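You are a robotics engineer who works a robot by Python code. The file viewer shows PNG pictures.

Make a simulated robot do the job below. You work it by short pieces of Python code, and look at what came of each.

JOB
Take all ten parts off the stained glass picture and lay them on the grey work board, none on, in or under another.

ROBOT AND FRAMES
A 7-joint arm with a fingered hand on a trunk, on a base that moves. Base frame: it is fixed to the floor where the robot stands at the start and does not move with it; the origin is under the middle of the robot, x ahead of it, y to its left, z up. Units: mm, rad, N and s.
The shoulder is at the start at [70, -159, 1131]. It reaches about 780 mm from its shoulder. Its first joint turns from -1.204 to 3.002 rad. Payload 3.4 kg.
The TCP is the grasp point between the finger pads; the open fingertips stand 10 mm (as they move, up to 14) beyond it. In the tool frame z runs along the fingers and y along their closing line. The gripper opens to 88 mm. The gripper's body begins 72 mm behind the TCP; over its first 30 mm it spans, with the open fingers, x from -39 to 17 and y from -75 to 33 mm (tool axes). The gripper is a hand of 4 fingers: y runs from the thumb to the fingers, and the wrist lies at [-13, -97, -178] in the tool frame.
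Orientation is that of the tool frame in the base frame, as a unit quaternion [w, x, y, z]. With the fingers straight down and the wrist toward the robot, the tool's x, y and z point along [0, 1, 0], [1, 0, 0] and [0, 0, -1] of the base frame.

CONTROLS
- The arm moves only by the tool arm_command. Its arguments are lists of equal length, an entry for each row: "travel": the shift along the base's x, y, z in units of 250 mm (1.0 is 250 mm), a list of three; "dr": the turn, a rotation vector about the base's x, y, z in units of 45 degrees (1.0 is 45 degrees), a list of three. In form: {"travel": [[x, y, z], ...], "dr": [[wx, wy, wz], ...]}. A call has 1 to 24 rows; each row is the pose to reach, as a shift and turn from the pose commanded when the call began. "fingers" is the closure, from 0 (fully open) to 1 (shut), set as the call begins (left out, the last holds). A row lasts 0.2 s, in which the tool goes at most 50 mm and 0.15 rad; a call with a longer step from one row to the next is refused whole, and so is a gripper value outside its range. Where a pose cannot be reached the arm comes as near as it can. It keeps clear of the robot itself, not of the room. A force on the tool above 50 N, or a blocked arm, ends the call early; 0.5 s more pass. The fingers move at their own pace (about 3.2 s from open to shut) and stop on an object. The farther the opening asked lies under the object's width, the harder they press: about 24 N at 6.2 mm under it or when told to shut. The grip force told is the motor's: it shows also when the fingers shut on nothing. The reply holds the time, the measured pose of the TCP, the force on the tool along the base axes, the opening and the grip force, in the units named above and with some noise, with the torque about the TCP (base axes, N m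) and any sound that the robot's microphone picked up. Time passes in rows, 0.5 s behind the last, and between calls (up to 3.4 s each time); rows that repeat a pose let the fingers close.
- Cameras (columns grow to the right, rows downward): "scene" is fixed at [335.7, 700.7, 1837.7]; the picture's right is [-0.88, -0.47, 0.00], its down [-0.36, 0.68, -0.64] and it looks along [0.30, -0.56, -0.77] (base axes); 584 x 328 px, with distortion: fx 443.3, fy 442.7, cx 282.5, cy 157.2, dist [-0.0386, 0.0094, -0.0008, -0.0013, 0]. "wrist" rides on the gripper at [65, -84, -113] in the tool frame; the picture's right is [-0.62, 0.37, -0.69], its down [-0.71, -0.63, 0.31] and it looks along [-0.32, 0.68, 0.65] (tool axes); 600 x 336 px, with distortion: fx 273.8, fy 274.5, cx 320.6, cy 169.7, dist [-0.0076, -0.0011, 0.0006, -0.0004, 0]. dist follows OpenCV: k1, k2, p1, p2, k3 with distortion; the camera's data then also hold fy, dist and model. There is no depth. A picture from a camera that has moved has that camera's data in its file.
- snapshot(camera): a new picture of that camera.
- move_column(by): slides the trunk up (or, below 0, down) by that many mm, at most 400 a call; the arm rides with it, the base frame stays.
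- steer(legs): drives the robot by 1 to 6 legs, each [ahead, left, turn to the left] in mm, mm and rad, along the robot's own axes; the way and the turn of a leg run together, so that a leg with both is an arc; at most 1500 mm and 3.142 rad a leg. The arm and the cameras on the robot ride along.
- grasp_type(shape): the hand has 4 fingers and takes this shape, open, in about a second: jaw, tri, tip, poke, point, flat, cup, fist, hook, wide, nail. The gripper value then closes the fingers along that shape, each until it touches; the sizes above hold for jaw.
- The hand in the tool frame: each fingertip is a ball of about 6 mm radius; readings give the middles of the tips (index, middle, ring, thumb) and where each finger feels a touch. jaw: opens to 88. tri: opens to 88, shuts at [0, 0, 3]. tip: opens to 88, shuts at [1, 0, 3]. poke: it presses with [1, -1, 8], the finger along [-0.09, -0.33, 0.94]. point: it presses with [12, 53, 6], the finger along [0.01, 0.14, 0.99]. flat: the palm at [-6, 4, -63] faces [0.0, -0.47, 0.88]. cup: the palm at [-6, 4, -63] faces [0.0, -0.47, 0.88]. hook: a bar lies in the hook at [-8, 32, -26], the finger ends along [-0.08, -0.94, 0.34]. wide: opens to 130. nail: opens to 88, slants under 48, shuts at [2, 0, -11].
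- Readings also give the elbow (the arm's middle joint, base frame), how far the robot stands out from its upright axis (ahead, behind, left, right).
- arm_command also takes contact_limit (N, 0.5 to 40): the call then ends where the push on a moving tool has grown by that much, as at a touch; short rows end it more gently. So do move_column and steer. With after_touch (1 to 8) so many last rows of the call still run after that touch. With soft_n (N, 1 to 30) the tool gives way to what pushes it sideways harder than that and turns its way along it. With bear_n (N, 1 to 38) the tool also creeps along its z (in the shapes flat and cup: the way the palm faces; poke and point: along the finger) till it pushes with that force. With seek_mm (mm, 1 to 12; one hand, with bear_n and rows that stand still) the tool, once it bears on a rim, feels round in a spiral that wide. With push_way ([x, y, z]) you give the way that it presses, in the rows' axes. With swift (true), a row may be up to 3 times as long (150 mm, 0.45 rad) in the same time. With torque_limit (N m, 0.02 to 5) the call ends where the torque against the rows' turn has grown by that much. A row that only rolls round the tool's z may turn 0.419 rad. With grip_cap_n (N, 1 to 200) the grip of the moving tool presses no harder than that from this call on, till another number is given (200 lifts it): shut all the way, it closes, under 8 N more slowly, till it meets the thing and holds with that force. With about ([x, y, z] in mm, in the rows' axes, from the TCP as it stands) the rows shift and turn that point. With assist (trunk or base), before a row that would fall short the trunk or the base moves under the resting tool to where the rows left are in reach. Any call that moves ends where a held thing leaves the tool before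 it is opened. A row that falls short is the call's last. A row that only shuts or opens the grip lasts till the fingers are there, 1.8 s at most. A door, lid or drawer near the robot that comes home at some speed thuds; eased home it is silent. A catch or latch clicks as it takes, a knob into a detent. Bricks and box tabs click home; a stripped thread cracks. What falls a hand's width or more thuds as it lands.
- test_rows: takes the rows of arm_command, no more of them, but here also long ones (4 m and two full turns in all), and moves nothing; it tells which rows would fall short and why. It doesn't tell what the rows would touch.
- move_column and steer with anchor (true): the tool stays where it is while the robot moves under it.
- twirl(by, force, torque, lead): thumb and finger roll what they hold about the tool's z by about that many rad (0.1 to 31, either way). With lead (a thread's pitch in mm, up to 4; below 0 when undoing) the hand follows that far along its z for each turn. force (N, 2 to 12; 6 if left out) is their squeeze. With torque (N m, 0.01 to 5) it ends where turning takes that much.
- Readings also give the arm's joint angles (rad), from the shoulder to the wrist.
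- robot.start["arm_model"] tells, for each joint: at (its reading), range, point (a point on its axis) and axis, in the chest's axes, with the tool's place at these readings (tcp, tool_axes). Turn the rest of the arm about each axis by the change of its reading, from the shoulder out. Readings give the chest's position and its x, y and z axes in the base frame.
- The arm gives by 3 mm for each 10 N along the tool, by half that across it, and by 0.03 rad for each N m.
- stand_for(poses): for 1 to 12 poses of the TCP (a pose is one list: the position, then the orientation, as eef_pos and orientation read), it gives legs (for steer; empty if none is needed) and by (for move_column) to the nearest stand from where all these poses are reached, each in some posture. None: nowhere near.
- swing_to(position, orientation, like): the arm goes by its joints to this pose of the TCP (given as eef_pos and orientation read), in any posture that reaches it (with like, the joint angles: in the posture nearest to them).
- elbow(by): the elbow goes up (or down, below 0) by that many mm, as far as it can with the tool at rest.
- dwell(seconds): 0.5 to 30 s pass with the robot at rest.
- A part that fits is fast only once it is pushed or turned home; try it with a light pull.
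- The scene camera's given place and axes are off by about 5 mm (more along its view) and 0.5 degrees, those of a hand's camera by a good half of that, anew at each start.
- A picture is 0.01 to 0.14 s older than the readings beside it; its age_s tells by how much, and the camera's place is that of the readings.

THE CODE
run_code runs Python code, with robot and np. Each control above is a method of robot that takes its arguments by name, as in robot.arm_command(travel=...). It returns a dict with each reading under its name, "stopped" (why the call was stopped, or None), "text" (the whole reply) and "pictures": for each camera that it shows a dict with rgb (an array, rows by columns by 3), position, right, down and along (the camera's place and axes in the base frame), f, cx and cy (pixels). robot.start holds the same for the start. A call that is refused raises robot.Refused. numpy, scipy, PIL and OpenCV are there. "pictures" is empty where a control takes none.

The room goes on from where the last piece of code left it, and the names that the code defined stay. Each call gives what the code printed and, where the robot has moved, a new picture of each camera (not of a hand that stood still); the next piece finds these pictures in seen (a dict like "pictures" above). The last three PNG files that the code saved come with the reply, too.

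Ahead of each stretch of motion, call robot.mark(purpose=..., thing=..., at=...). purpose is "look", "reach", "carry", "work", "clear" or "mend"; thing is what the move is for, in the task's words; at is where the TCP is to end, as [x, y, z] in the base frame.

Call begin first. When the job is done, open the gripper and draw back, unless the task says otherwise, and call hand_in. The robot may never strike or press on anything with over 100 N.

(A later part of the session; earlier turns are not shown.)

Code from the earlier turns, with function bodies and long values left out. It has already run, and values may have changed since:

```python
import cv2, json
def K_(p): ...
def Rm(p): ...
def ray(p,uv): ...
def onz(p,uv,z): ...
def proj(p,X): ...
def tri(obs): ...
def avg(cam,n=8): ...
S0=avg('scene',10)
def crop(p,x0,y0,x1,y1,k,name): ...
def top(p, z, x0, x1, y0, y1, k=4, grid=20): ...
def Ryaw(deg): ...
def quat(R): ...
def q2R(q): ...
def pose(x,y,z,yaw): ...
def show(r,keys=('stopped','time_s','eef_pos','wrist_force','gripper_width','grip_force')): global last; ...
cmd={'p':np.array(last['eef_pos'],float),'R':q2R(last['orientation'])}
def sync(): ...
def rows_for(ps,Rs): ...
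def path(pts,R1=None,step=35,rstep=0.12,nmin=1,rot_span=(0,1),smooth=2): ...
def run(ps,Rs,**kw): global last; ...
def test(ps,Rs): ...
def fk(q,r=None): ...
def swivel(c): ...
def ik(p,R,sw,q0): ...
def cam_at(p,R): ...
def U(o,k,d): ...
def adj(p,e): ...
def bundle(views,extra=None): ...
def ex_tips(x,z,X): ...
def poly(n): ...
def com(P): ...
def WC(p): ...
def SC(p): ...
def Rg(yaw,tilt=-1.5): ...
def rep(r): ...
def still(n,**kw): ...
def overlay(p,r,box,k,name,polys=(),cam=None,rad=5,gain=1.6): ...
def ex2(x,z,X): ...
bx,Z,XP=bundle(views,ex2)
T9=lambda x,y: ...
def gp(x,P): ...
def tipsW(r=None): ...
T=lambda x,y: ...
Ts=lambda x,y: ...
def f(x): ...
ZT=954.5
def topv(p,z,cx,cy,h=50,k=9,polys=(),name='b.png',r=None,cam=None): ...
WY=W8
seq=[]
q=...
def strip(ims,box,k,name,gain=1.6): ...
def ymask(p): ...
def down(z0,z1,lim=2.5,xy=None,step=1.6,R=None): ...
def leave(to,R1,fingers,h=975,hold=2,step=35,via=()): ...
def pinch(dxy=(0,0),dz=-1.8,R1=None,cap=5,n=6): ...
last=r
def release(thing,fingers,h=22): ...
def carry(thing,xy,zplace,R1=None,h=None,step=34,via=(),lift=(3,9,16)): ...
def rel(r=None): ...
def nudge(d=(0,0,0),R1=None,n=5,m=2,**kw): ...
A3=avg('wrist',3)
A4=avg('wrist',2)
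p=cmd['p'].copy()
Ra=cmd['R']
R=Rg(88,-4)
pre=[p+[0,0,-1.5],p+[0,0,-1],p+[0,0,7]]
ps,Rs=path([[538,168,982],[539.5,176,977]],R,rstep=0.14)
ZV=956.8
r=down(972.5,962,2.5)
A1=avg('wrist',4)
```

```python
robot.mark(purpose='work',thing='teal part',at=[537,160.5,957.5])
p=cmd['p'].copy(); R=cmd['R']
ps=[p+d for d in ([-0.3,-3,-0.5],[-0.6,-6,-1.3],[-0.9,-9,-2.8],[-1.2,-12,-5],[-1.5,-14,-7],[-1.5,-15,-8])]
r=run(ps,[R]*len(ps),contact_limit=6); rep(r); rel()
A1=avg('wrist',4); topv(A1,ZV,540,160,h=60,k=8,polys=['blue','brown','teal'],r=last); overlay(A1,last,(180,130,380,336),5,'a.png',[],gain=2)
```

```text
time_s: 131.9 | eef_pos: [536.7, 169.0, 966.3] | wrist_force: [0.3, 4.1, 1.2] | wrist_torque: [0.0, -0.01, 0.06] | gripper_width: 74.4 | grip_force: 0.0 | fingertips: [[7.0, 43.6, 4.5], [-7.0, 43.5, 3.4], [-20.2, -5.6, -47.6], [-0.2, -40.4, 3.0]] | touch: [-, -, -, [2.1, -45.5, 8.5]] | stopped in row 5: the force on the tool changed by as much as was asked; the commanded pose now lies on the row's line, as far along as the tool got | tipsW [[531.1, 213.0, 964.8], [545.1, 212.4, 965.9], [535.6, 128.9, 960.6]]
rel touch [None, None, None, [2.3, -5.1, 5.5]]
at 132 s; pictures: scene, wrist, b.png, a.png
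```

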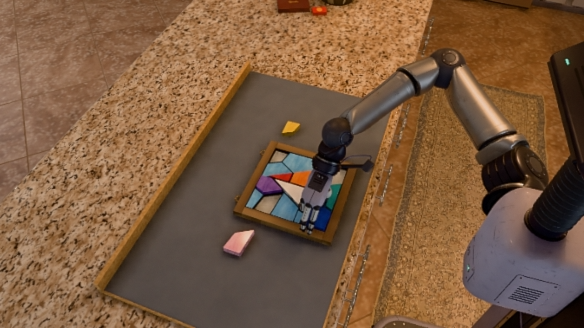

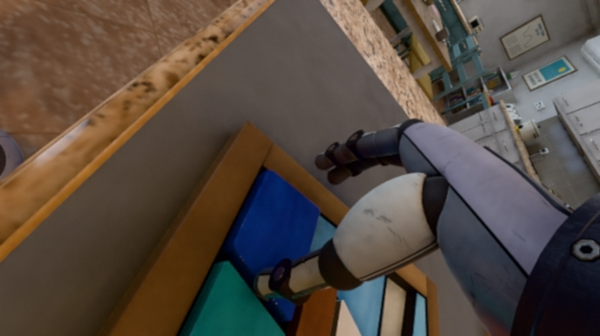

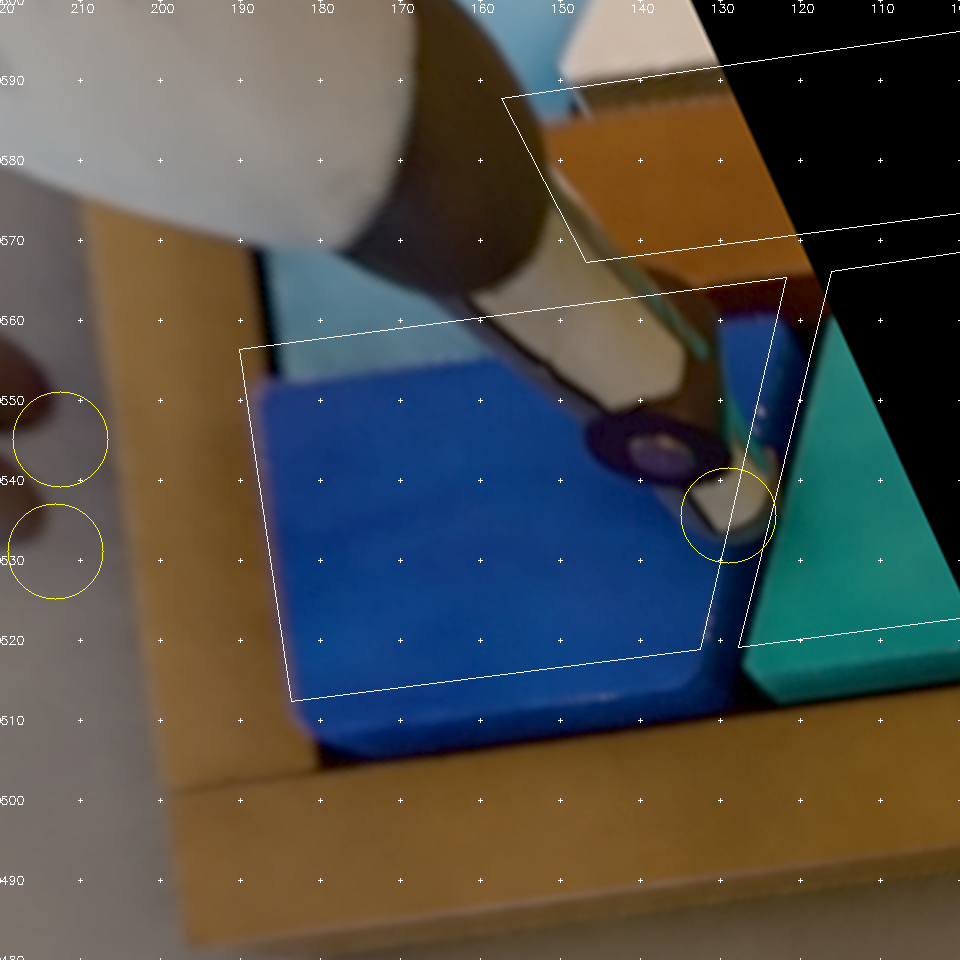

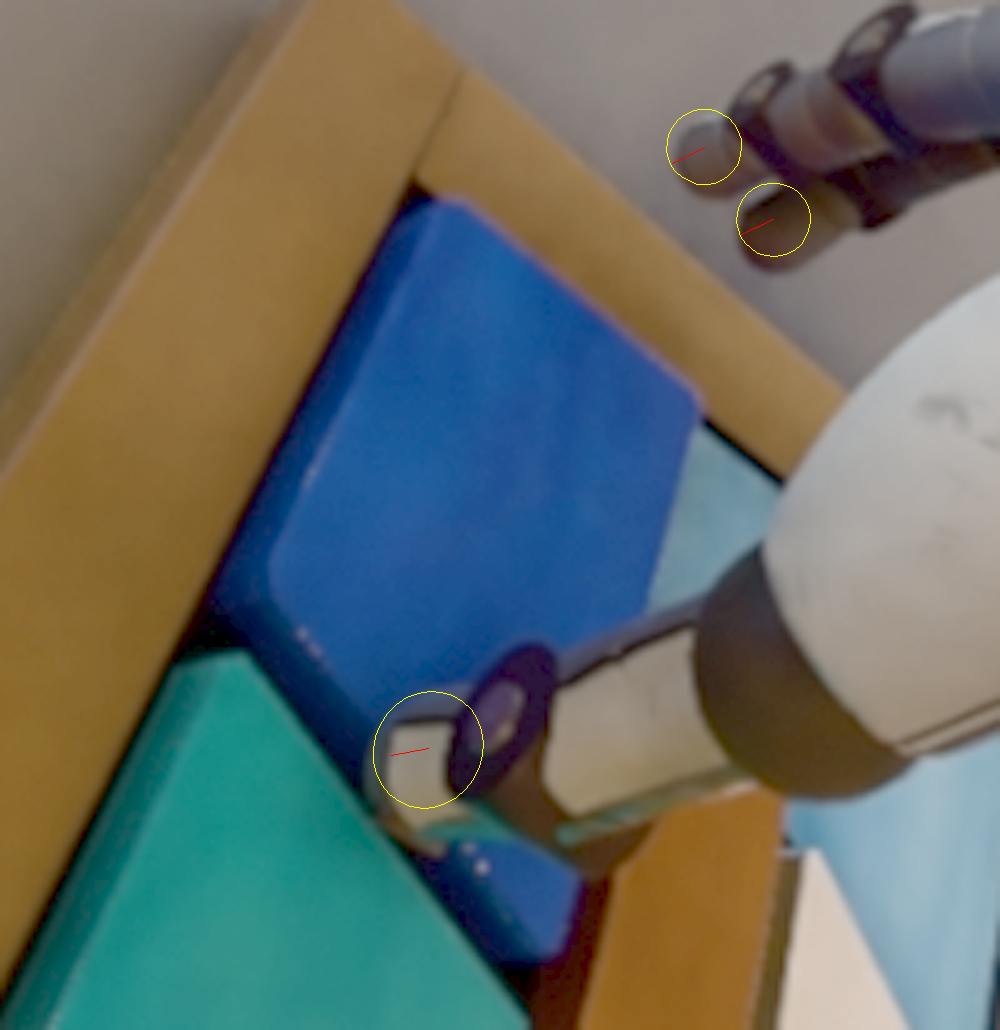

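```python
S4=avg('scene',6)
def shift(a,b,box):
    x0,y0,x1,y1=box
    g=lambda p:cv2.cvtColor(p['rgb'][y0:y1,x0:x1],cv2.COLOR_RGB2GRAY).astype(np.float32)
    w=np.eye(2,3,dtype=np.float32); cv2.findTransformECC(g(a),g(b),w,cv2.MOTION_TRANSLATION); return w[:,2]
print(shift(S0,S4,(228,200,248,222)),shift(S0,S4,(322,234,340,252)),shift(S0,S4,(262,134,282,146)))
p=cmd['p']
test([p+[0,5,15],[536,160,985],[536,158,985],[536,158,985],[536,157,959],[536,157,977],[528,282,977],[528,282,950]],[Rg(88,-4),Rg(120,0),Rg(155,0),Rg(187.7,0),Rg(187.7,-1),Rg(187.7,-1),Rg(180,-1),Rg(180,-1)])
q=np.array(last['joint angles']); print(swivel(fk(q)[2]))
for sw in (30,50,70):
    qq=q
    for yw in (120,150,170,187.7):
        qq,e,el=ik(np.array([536,157,960.]),Ryaw(yw),sw,qq); print(sw,yw,qq,round(e,1),el.round())
crop(WY,0,0,300,336,4,'a.png')
overlay(seq[0],None,(0,0,260,220),5,'b.png',gain=2.0)
```

```text
Traceback (most recent call last):
  File "code67", line 7, in <module>
    print(shift(S0,S4,(228,200,248,222)),shift(S0,S4,(322,234,340,252)),shift(S0,S4,(262,134,282,146)))
                                                                        ~~~~~^^^^^^^^^^^^^^^^^^^^^^^^^
  File "code67", line 6, in shift
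    w=np.eye(2,3,dtype=np.float32); cv2.findTransformECC(g(a),g(b),w,cv2.MOTION_TRANSLATION); return w[:,2]
                                    ~~~~~~~~~~~~~~~~~~~~^^^^^^^^^^^^^^^^^^^^^^^^^^^^^^^^^^^^
cv2.error: OpenCV(4.12.0) /io/opencv/modules/video/src/ecc.cpp:589: error: (-7:Iterations do not converge) The algorithm stopped before its convergence. The correlation is going to be minimized. Images may be uncorrelated or non-overlapped in function 'findTransformECC'
at 132 s; pictures: none, as the robot has not moved
```

```python
print(shift(S0,S4,(226,204,246,222)),shift(S0,S4,(322,234,340,252)))
p=cmd['p']
test([p+[0,5,15],[536,160,985],[536,158,985],[536,158,985],[536,157,959],[536,157,977],[528,282,977],[528,282,950]],[Rg(88,-4),Rg(120,0),Rg(155,0),Rg(187.7,0),Rg(187.7,-1),Rg(187.7,-1),Rg(180,-1),Rg(180,-1)])
q=np.array(last['joint angles']); print(swivel(fk(q)[2]))
for sw in (30,50,70):
    qq=q
    for yw in (120,150,170,187.7):
        qq,e,el=ik(np.array([536,157,960.]),Ryaw(yw),sw,qq); print(sw,yw,qq,round(e,1),el.round())
overlay(WY,None,(0,0,300,336),4,'a.png',gain=2.2)
overlay(seq[0],None,(0,0,260,220),5,'b.png',gain=2.2)
strip([S0,S4],(225,130,365,255),6,'c.png',gain=1.2)
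```

```text
[-0.11 -0.03] [-0.72 -0.11]
every row is in reach
fingertips at the last pose, as now bent (base frame): [[486.0, 274.0, 948.0], [486.0, 288.0, 948.0], [536.0, 302.0, 998.0], [570.0, 281.0, 947.0]]
71.0443728855278
30 120 [ 2.39  0.38  0.37  1.71  0.12 -0.95 -1.9 ] 0.0 [ 399.  -64. 1303.]
30 150 [ 2.27  0.29  0.45  1.49 -0.02 -1.29 -2.2 ] 0.0 [ 420.  -31. 1283.]
30 170 [ 2.21  0.21  0.51  1.39 -0.14 -1.47 -2.41] 0.0 [ 427.   -7. 1272.]
30 187.7 [ 2.18  0.15  0.55  1.34 -0.26 -1.58 -2.61] 0.0 [ 429.   12. 1267.]
50 120 [ 2.24  0.62  0.66  1.71 -0.29 -0.97 -1.59] 0.0 [ 411. -114. 1259.]
50 150 [ 2.12  0.49  0.76  1.49 -0.34 -1.33 -1.96] 0.0 [ 433.  -75. 1244.]
50 170 [ 2.06  0.39  0.82  1.39 -0.42 -1.53 -2.2 ] 0.0 [ 442.  -47. 1236.]
50 187.7 [ 2.03  0.32  0.85  1.34 -0.52 -1.66 -2.41] 0.0 [ 446.  -26. 1232.]
70 120 [ 1.98  0.79  1.06  1.71 -0.67 -1.09 -1.32] 0.0 [ 420. -147. 1200.]
70 150 [ 1.89  0.63  1.14  1.49 -0.64 -1.44 -1.76] 0.0 [ 443. -103. 1192.]
70 170 [ 1.85  0.52  1.17  1.39 -0.69 -1.65 -2.02] 0.0 [ 453.  -73. 1188.]
70 187.7 [ 1.83  0.44  1.2   1.34 -0.78 -1.79 -2.24] 0.0 [ 458.  -50. 1186.]
at 132 s; pictures: scene, wrist, a.png, b.png, c.png
```

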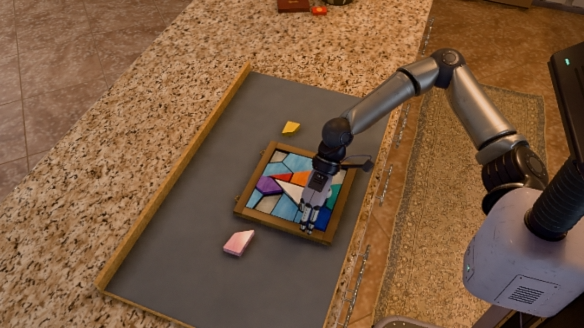

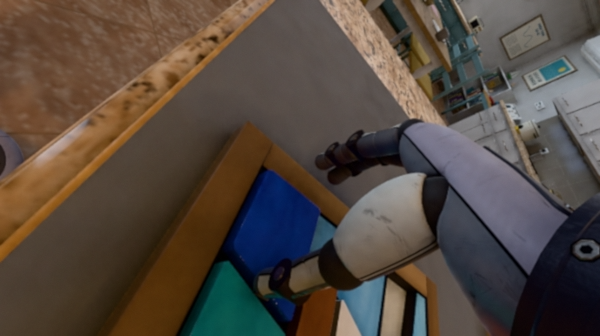

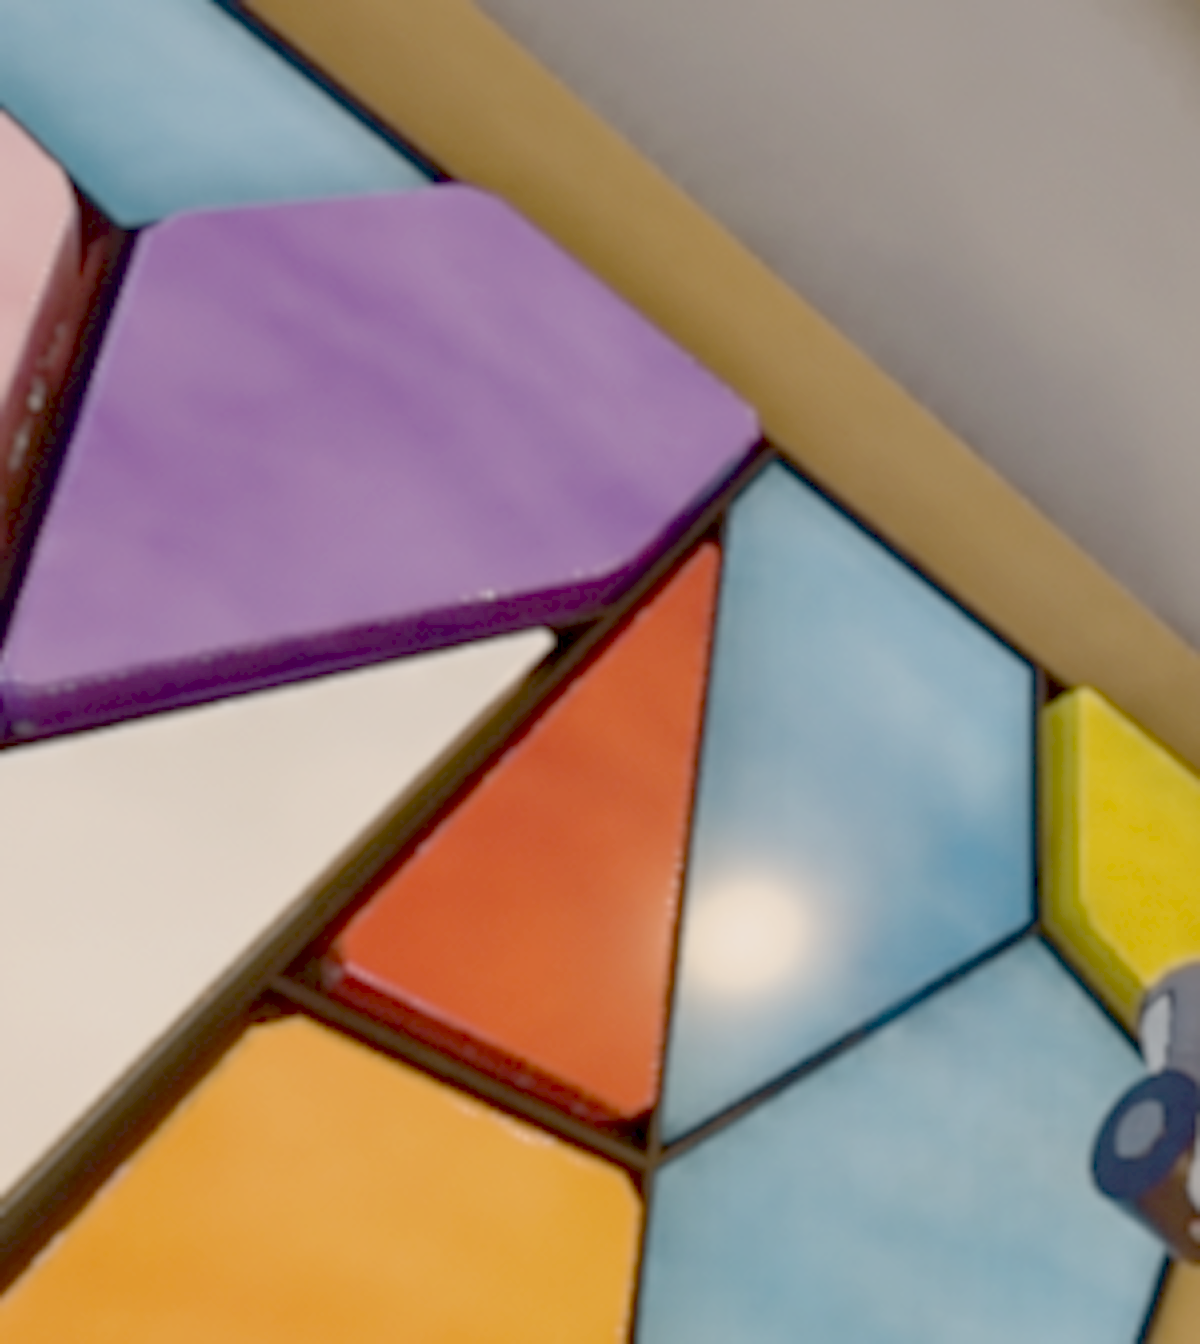

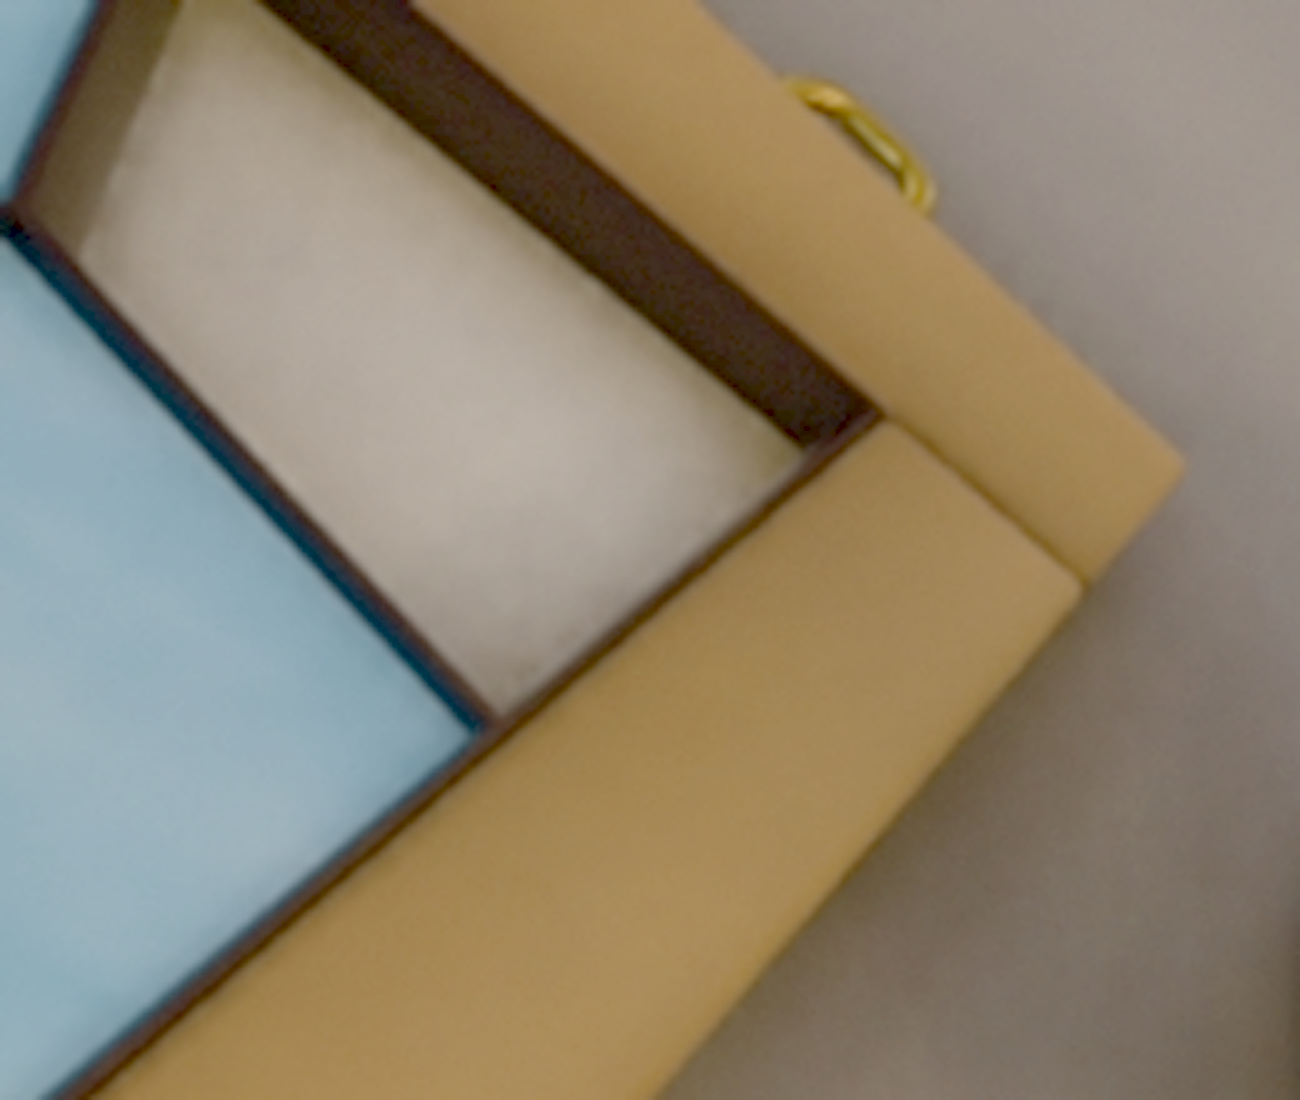

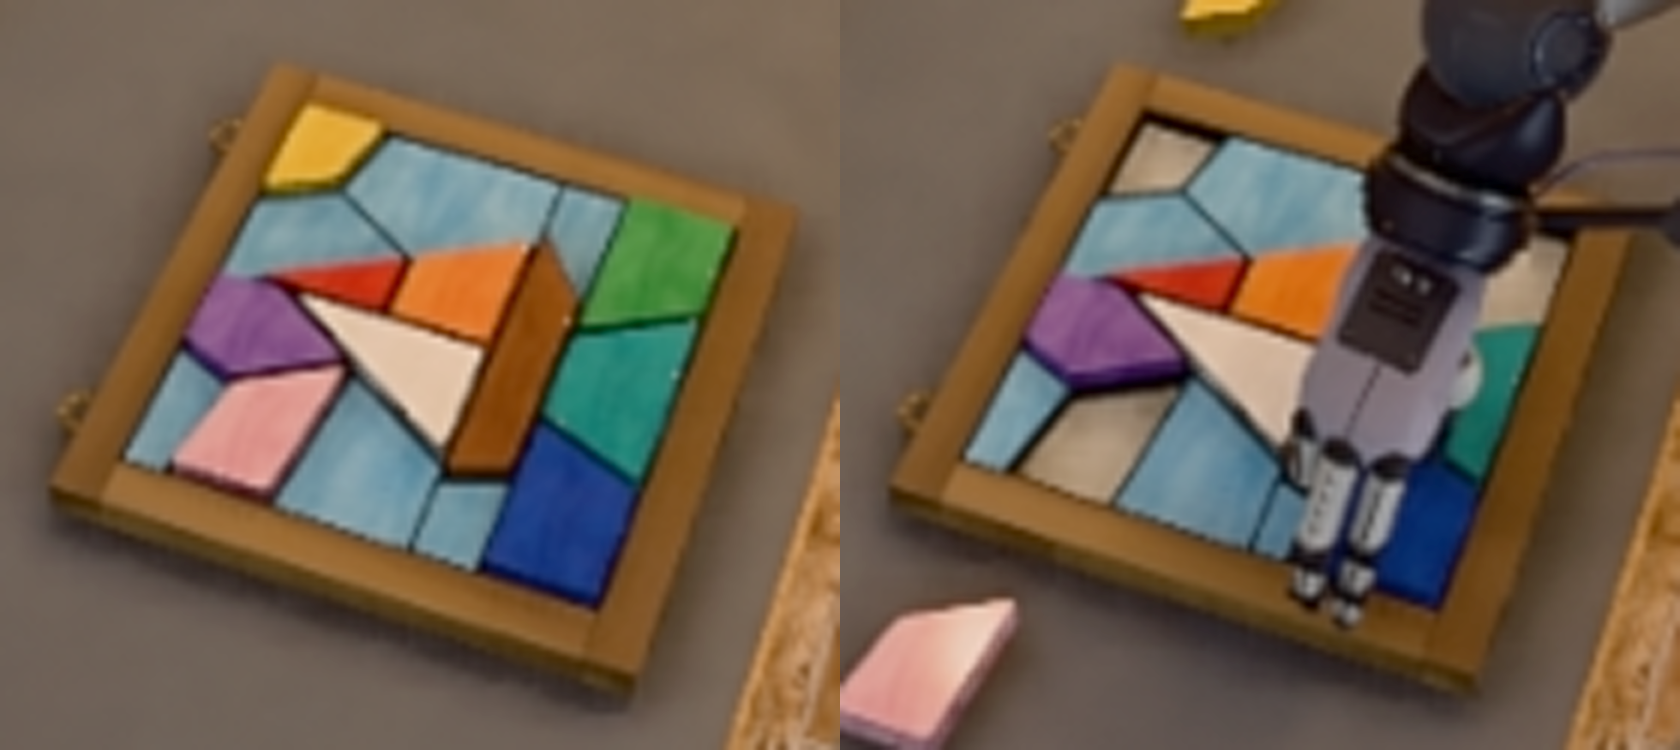

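```python
robot.mark(purpose='reach',thing='blue part',at=[535,159,958])
p=cmd['p'].copy(); Ra=cmd['R']; R=Rg(187.7,-0.8)
pre=[p+[0,3,3],p+[0,4,11]]
cmd['p']=pre[-1]; ps,Rs=path([[536,166,981],[535,159,974]],R,rstep=0.14); cmd['p']=p
r=run(pre+ps+[ps[-1]-[0,0,4]],[Ra]*2+Rs+[R],fingers=0.385); rep(r); print(r['joint angles'],r['elbow'])
A1=avg('wrist',4); topv(A1,ZV,540,158,polys=['blue','brown','teal'],r=last)
```

```text
time_s: 136.7 | eef_pos: [536.1, 157.4, 970.8] | wrist_force: [-0.7, 0.3, 0.8] | wrist_torque: [0.02, 0.0, 0.0] | gripper_width: 55.2 | grip_force: 0.1 | fingertips: [[6.8, 33.2, 4.5], [-7.7, 33.5, 2.9], [-20.2, -5.6, -47.6], [0.3, -33.2, 2.1]] | tipsW [[504.0, 146.3, 966.8], [501.8, 160.6, 968.5], [569.0, 161.5, 968.1]]
[1.833, 0.417, 1.21, 1.299, -0.756, -1.824, -2.241] [455.5, -44.7, 1189.9]
at 137 s; pictures: scene, wrist, b.png
```

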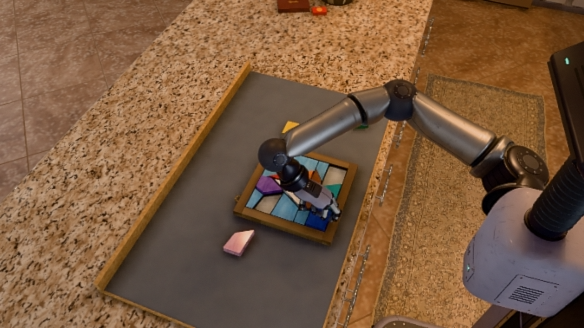

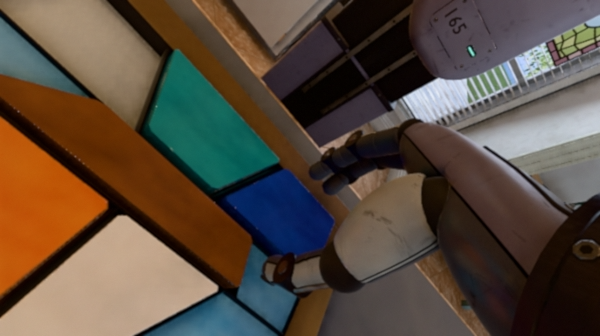

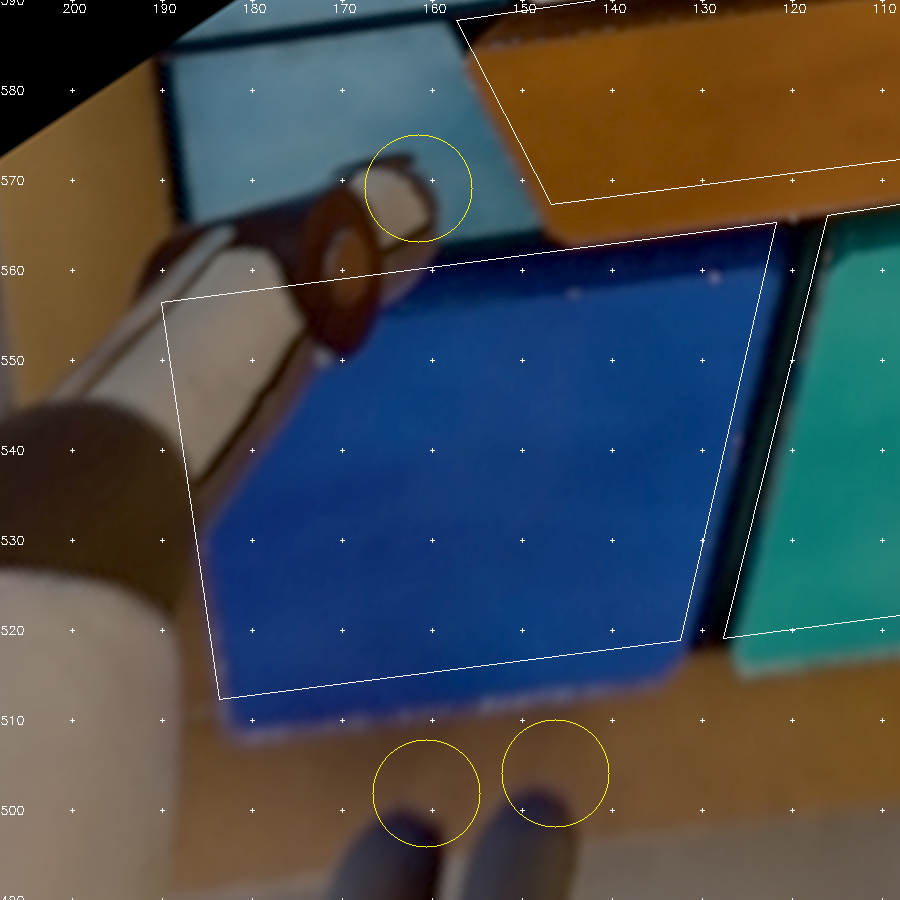

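```python
R=Rg(187.7,-1.2)
r=down(962,952,3,xy=cmd['p'][:2]+[-1.2,0.5],R=R); rep(r); rel()
tw=tipsW()
if tw[:,2].max()<958:
    r=pinch((-1,0),dz=-1.0,R1=Rg(187.7,-0.8),cap=4.5,n=6); rep(r); rel()
A2=avg('wrist',3); topv(A2,ZV,540,158,polys=['blue','brown','teal'],r=last); overlay(A2,last,(210,120,380,310),6,'a.png',[],gain=2.2)
```

```text
time_s: 138.6 | eef_pos: [534.9, 159.2, 958.8] | wrist_force: [0.5, -0.9, 1.5] | wrist_torque: [0.0, 0.05, 0.02] | gripper_width: 53.6 | grip_force: 0.0 | fingertips: [[8.0, 33.2, 2.2], [-8.9, 33.4, 3.2], [-20.2, -5.6, -47.6], [0.3, -33.2, 2.1]] | touch: [-, [-8.9, 33.1, 10.0], -, -] | stopped in row 7: the force on the tool changed by as much as was asked; the commanded pose now lies on the row's line, as far along as the tool got | tipsW [[503.0, 146.9, 957.6], [500.5, 163.6, 956.6], [567.8, 163.3, 955.7]]
rel touch [None, [0.0, -0.3, 6.8], None, None]
time_s: 140.3 | eef_pos: [533.0, 159.5, 959.1] | wrist_force: [0.8, -0.8, 2.3] | mean force: [-0.37, -0.54, 1.4] | wrist_torque: [0.05, 0.0, 0.01] | gripper_width: 42.3 | grip_force: 4.6 | fingertips: [[7.4, 25.1, 3.2], [-7.5, 25.6, 3.2], [-20.3, -6.2, -51.6], [-0.5, -27.9, 1.8]] | touch: [[8.4, 21.8, 4.9], [-7.5, 23.2, 6.0], -, [0.4, -24.0, 2.8]] | tipsW [[509.1, 148.8, 956.4], [506.6, 163.5, 956.5], [560.5, 163.7, 956.7]]
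rel touch [[1.0, -3.3, 1.7], [0.0, -2.4, 2.8], None, [0.9, 3.9, 1.0]]
at 140 s; pictures: scene, wrist, b.png, a.png
```

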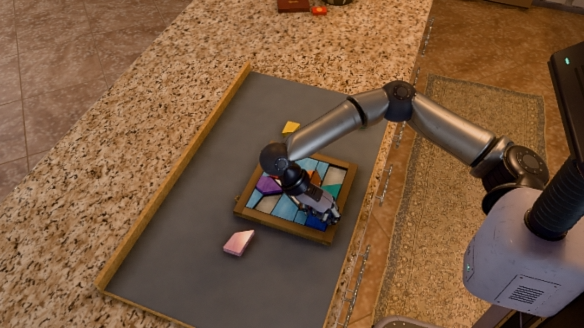

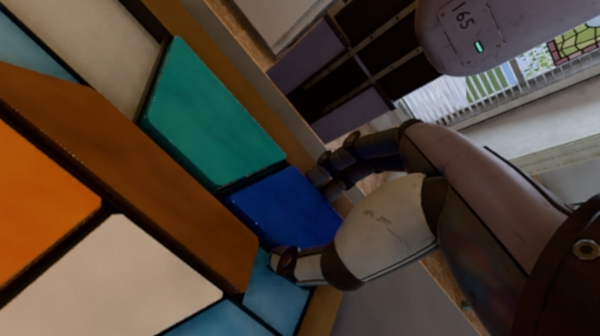

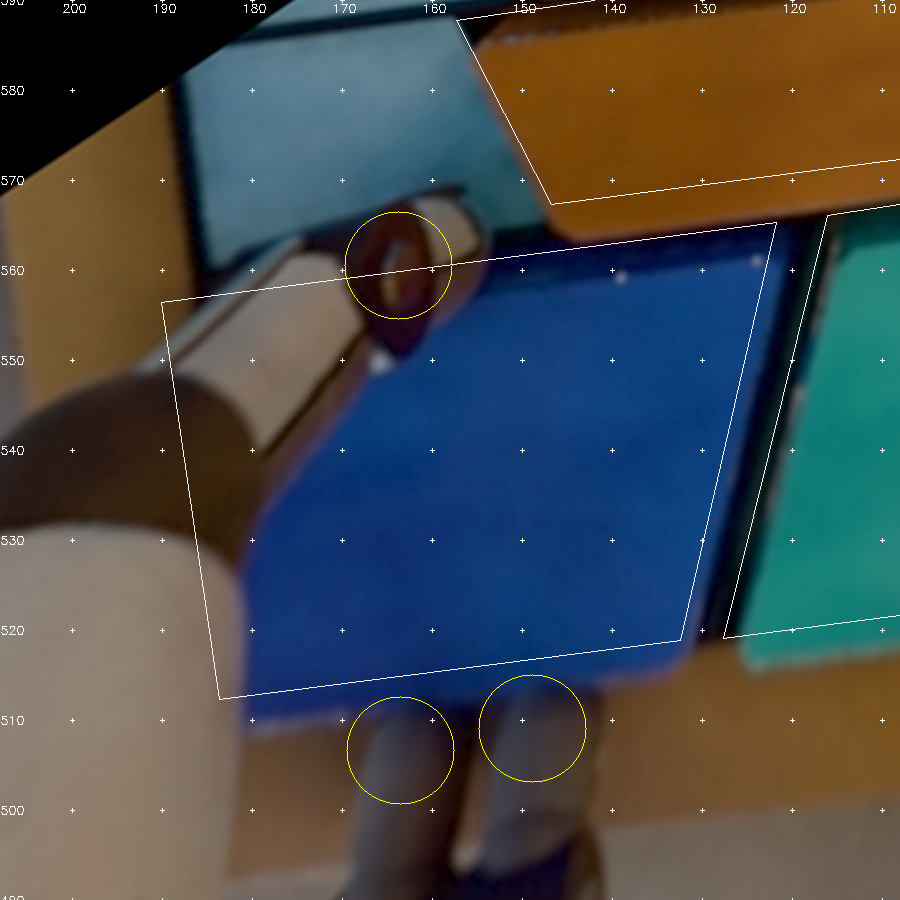

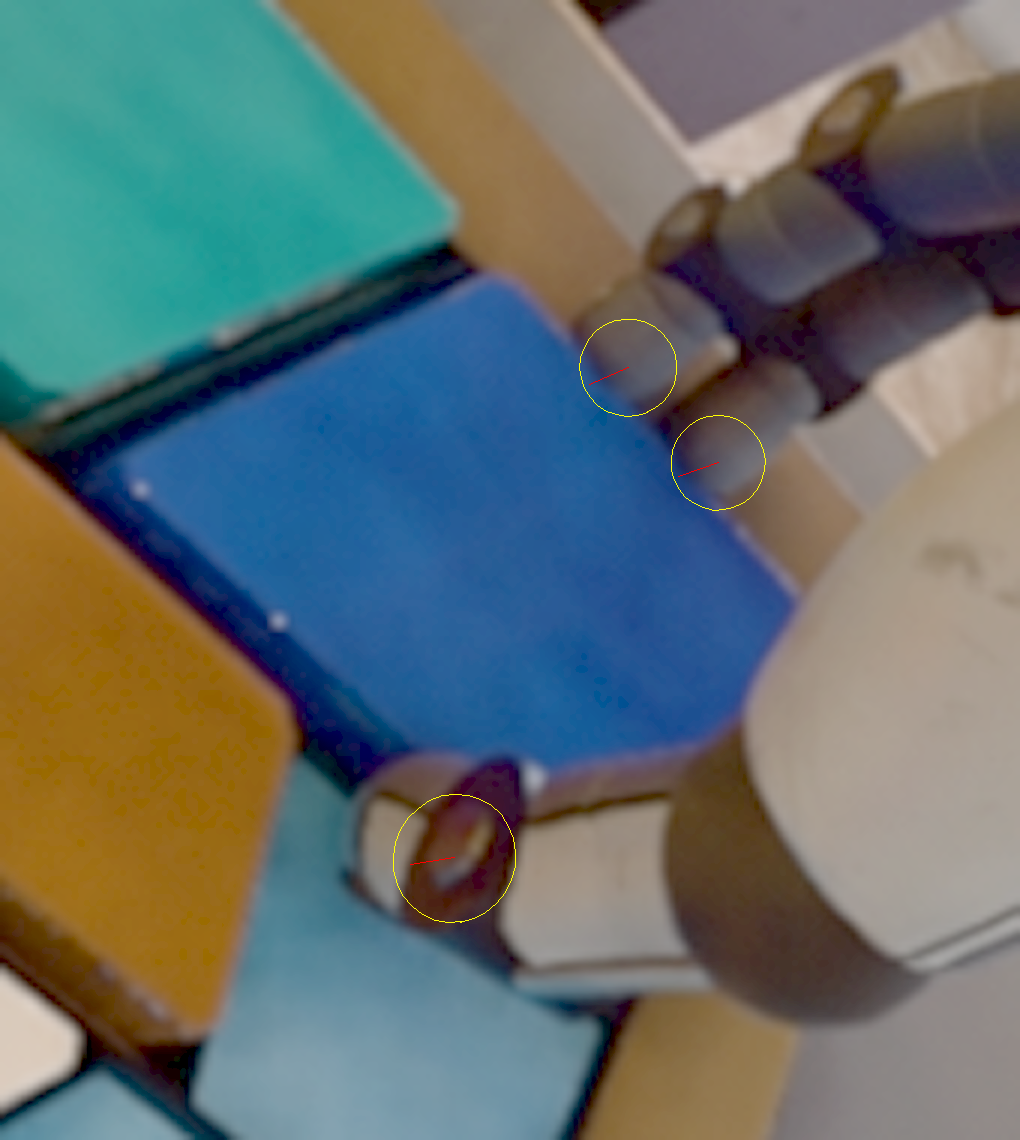

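```python
r=nudge((0,0,-2.0),Rg(187.7,-3.2),n=4); rep(r); rel()
A3=avg('wrist',3); strip([A2,A3],(225,135,375,295),6,'a.png',gain=2.2)
```

```text
time_s: 141.2 | eef_pos: [533.2, 159.6, 959.3] | wrist_force: [0.7, 0.1, 5.1] | mean force: [1.25, 0.04, 4.85] | wrist_torque: [0.03, -0.18, -0.03] | gripper_width: 42.0 | grip_force: 4.5 | fingertips: [[7.4, 25.1, 3.2], [-7.5, 25.6, 3.2], [-21.1, -5.2, -52.9], [-0.5, -27.9, 1.8]] | touch: [[8.3, 21.2, 4.7], [-7.3, 22.0, 4.3], -, [1.8, -28.0, 6.9]] | tipsW [[509.1, 149.0, 957.5], [506.7, 163.7, 957.5], [560.7, 163.7, 956.0]]
rel touch [[0.9, -3.9, 1.5], [0.2, -3.6, 1.1], None, [2.3, -0.1, 5.1]]
at 141 s; pictures: scene, wrist, a.png
```

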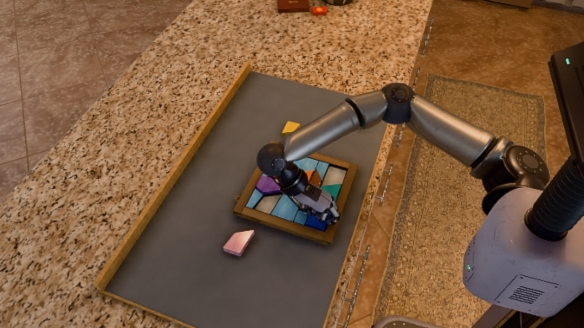

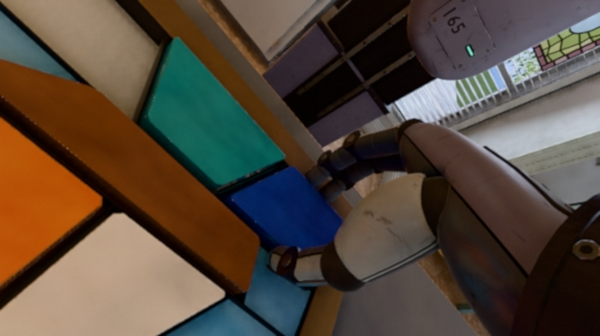

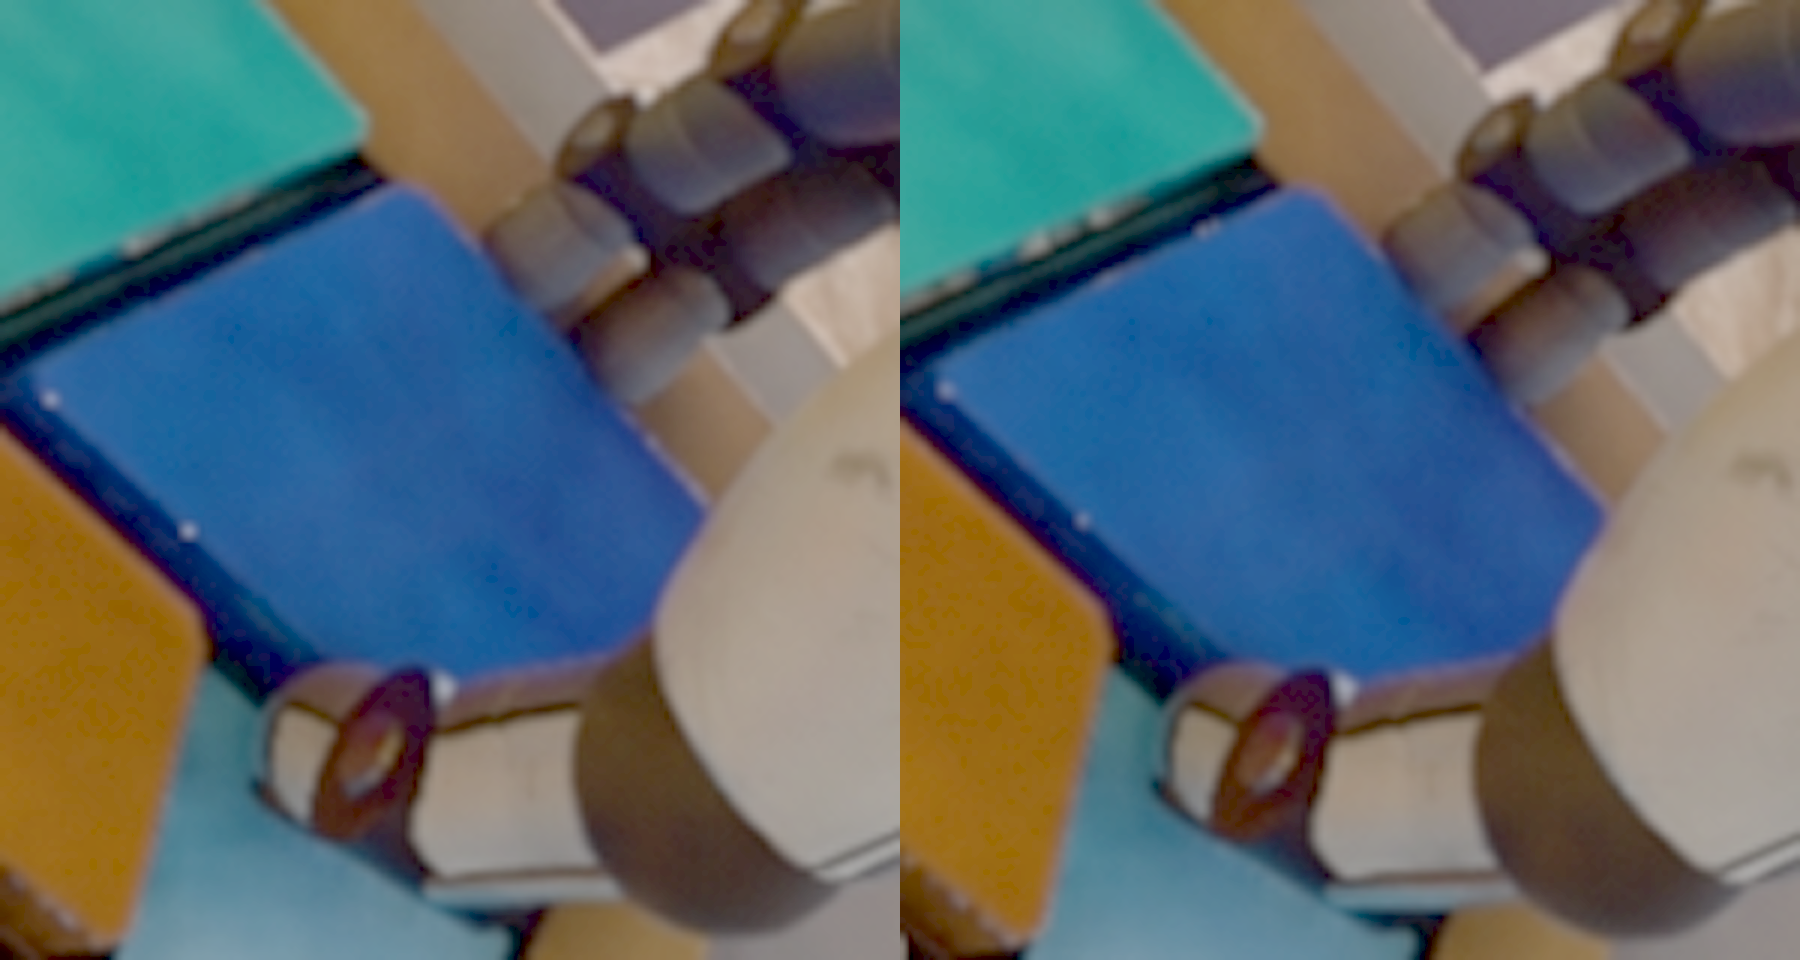

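```python
def carry(thing,xy,zplace,R1=None,h=977,step=34,via=(),lift=(3,9,16),R0_=None):
    p=cmd['p'].copy(); Rc=cmd['R']; Ra=Rc if R0_ is None else R0_
    robot.mark(purpose='carry',thing=thing,at=[xy[0],xy[1],zplace])
    pre=[p+[0,0,z] for z in lift]; cmd['p']=pre[-1] if pre else p; cmd['R']=Ra
    ps,Rs=path([[p[0],p[1],h]]+list(via)+[[xy[0],xy[1],h-1],[xy[0],xy[1],zplace+7]],R1,step=step,rot_span=(0.08,0.95)); cmd['p']=p; cmd['R']=Rc
    ps=pre+ps+[ps[-1]-[0,0,2]]; Rs=[Ra]*len(pre)+Rs+[Rs[-1]]
    return run(ps,Rs)
r=carry('blue part',[525,280],951,Rg(182,-1.5),lift=(0,1.5,4,7,11,15,19),R0_=Rg(187.7,-1.5)); rep(r); rel()
A4=avg('wrist',1); strip([A3,A4],(215,125,375,305),5,'a.png',gain=2)
if not r['stopped']:
    r=down(954,944,2); rep(r)
```

```text
time_s: 144.4 | eef_pos: [524.9, 279.1, 957.5] | wrist_force: [0.3, 0.6, -1.7] | wrist_torque: [-0.02, 0.0, 0.02] | gripper_width: 41.7 | grip_force: 4.5 | fingertips: [[7.4, 25.1, 3.2], [-7.5, 25.6, 3.2], [-21.1, -5.2, -52.9], [1.0, -27.5, 3.1]] | touch: [[8.1, 21.7, 4.3], [-7.5, 22.2, 4.1], -, [1.6, -24.0, 4.9]] | tipsW [[500.0, 270.9, 955.0], [499.0, 285.7, 955.0], [552.3, 279.0, 953.6]]
rel touch [[0.7, -3.4, 1.1], [0.0, -3.4, 0.9], None, [0.6, 3.5, 1.8]]
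time_s: 146.1 | eef_pos: [524.7, 279.6, 952.0] | wrist_force: [0.3, 1.8, 0.3] | wrist_torque: [0.0, -0.02, -0.02] | gripper_width: 41.7 | grip_force: 4.5 | fingertips: [[7.4, 25.1, 3.2], [-7.5, 25.6, 3.2], [-21.1, -5.2, -52.9], [0.4, -28.6, 2.9]] | touch: [[8.1, 21.6, 3.6], [-6.9, 21.5, 3.7], -, [-0.1, -24.3, 2.7]] | stopped in row 6: the force on the tool changed by as much as was asked; the commanded pose now lies on the row's line, as far along as the tool got | tipsW [[499.8, 271.4, 949.5], [498.8, 286.2, 949.5], [553.2, 280.2, 948.3]]
at 146 s; pictures: scene, wrist, a.png
```

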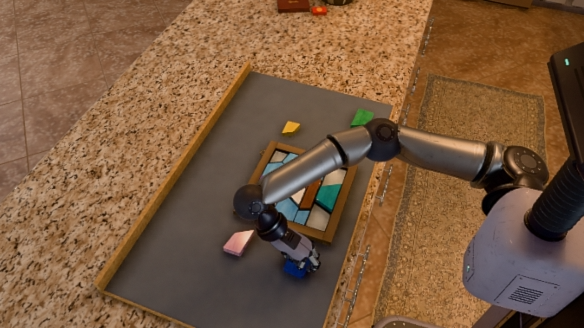

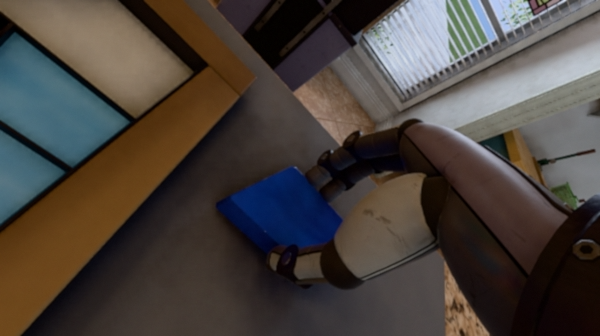

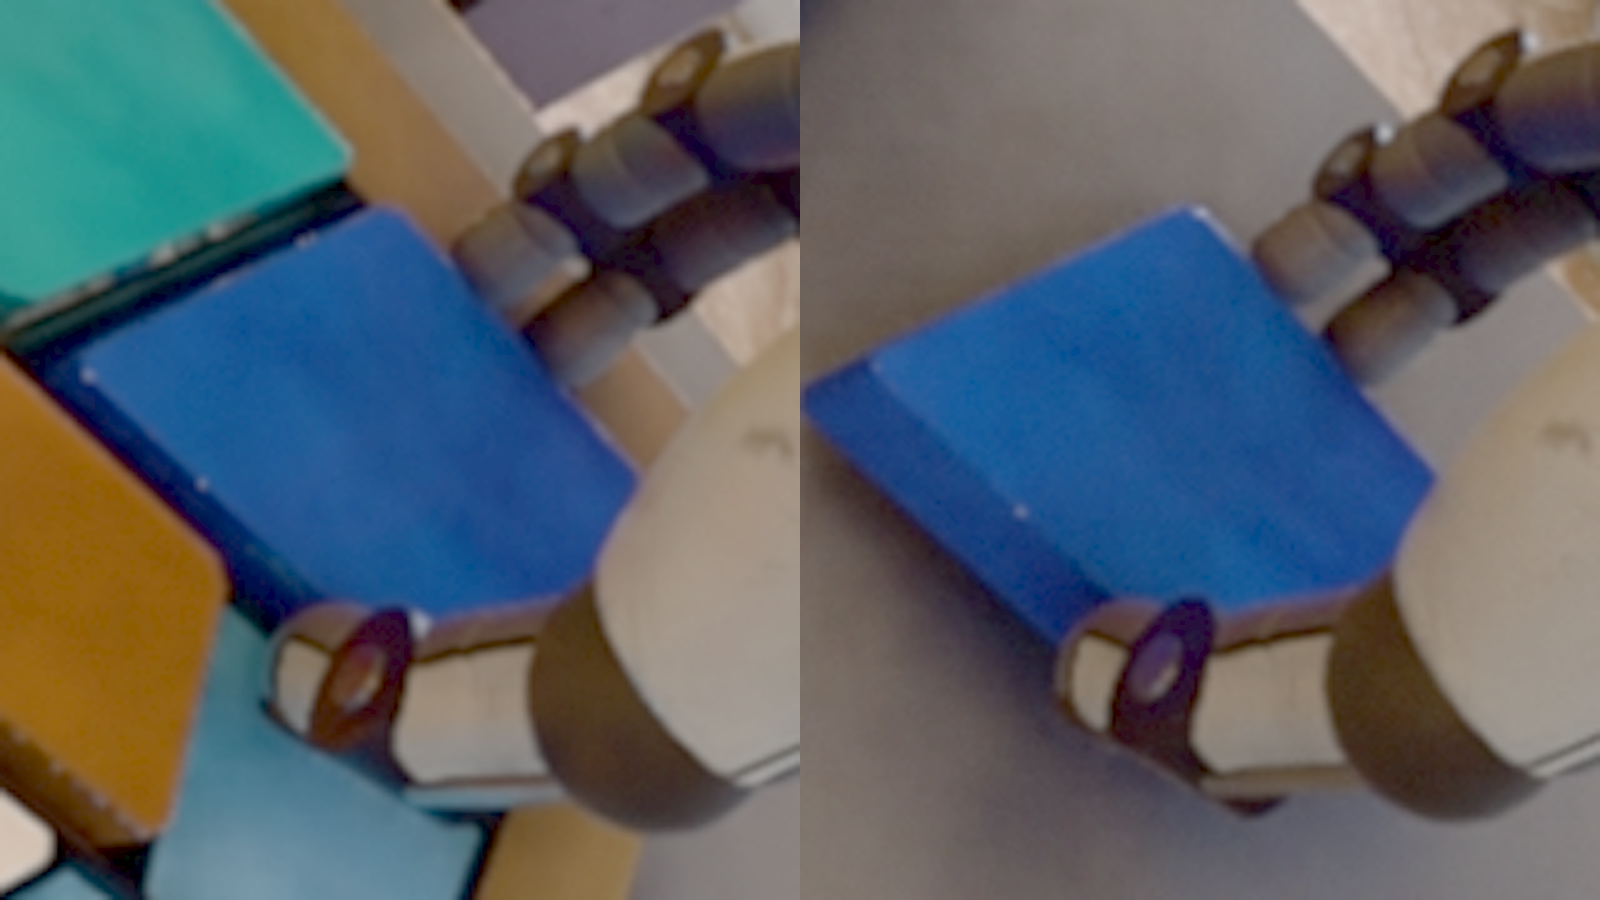

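```python
for n in XP: XP[n]=XP[n]+[-3.8,-0.3,ZV-ZT]
r=release('blue part',0.05)
robot.mark(purpose='reach',thing='teal part',at=[534.5,83.4,957])
ps,Rs=path([[526,262,982],[534.5,90,982],[534.5,83.4,972]],Rg(84,-0.5),rstep=0.14)
r=run(ps,Rs); rep(r); print(r['joint angles'],r['elbow'])
A1=avg('wrist',6); topv(A1,ZV,540,83,h=62,k=8,polys=['teal','brown'],r=last); overlay(A1,last,(160,130,380,336),5,'a.png',[],gain=2)
```

```text
time_s: 152.3 | eef_pos: [534.9, 81.6, 971.5] | wrist_force: [0.4, 0.0, -0.6] | wrist_torque: [0.01, -0.01, 0.0] | gripper_width: 80.4 | grip_force: 0.1 | fingertips: [[8.8, 48.7, 3.0], [-6.8, 47.1, 2.1], [-21.3, -5.4, -48.5], [-0.9, -47.8, 2.1]] | tipsW [[531.4, 131.0, 969.1], [546.7, 127.7, 970.0], [530.6, 34.0, 968.8]]
[2.299, 1.152, 0.787, 2.025, -0.934, -0.824, -0.731] [342.8, -228.2, 1201.7]
at 152 s; pictures: scene, wrist, b.png, a.png
```

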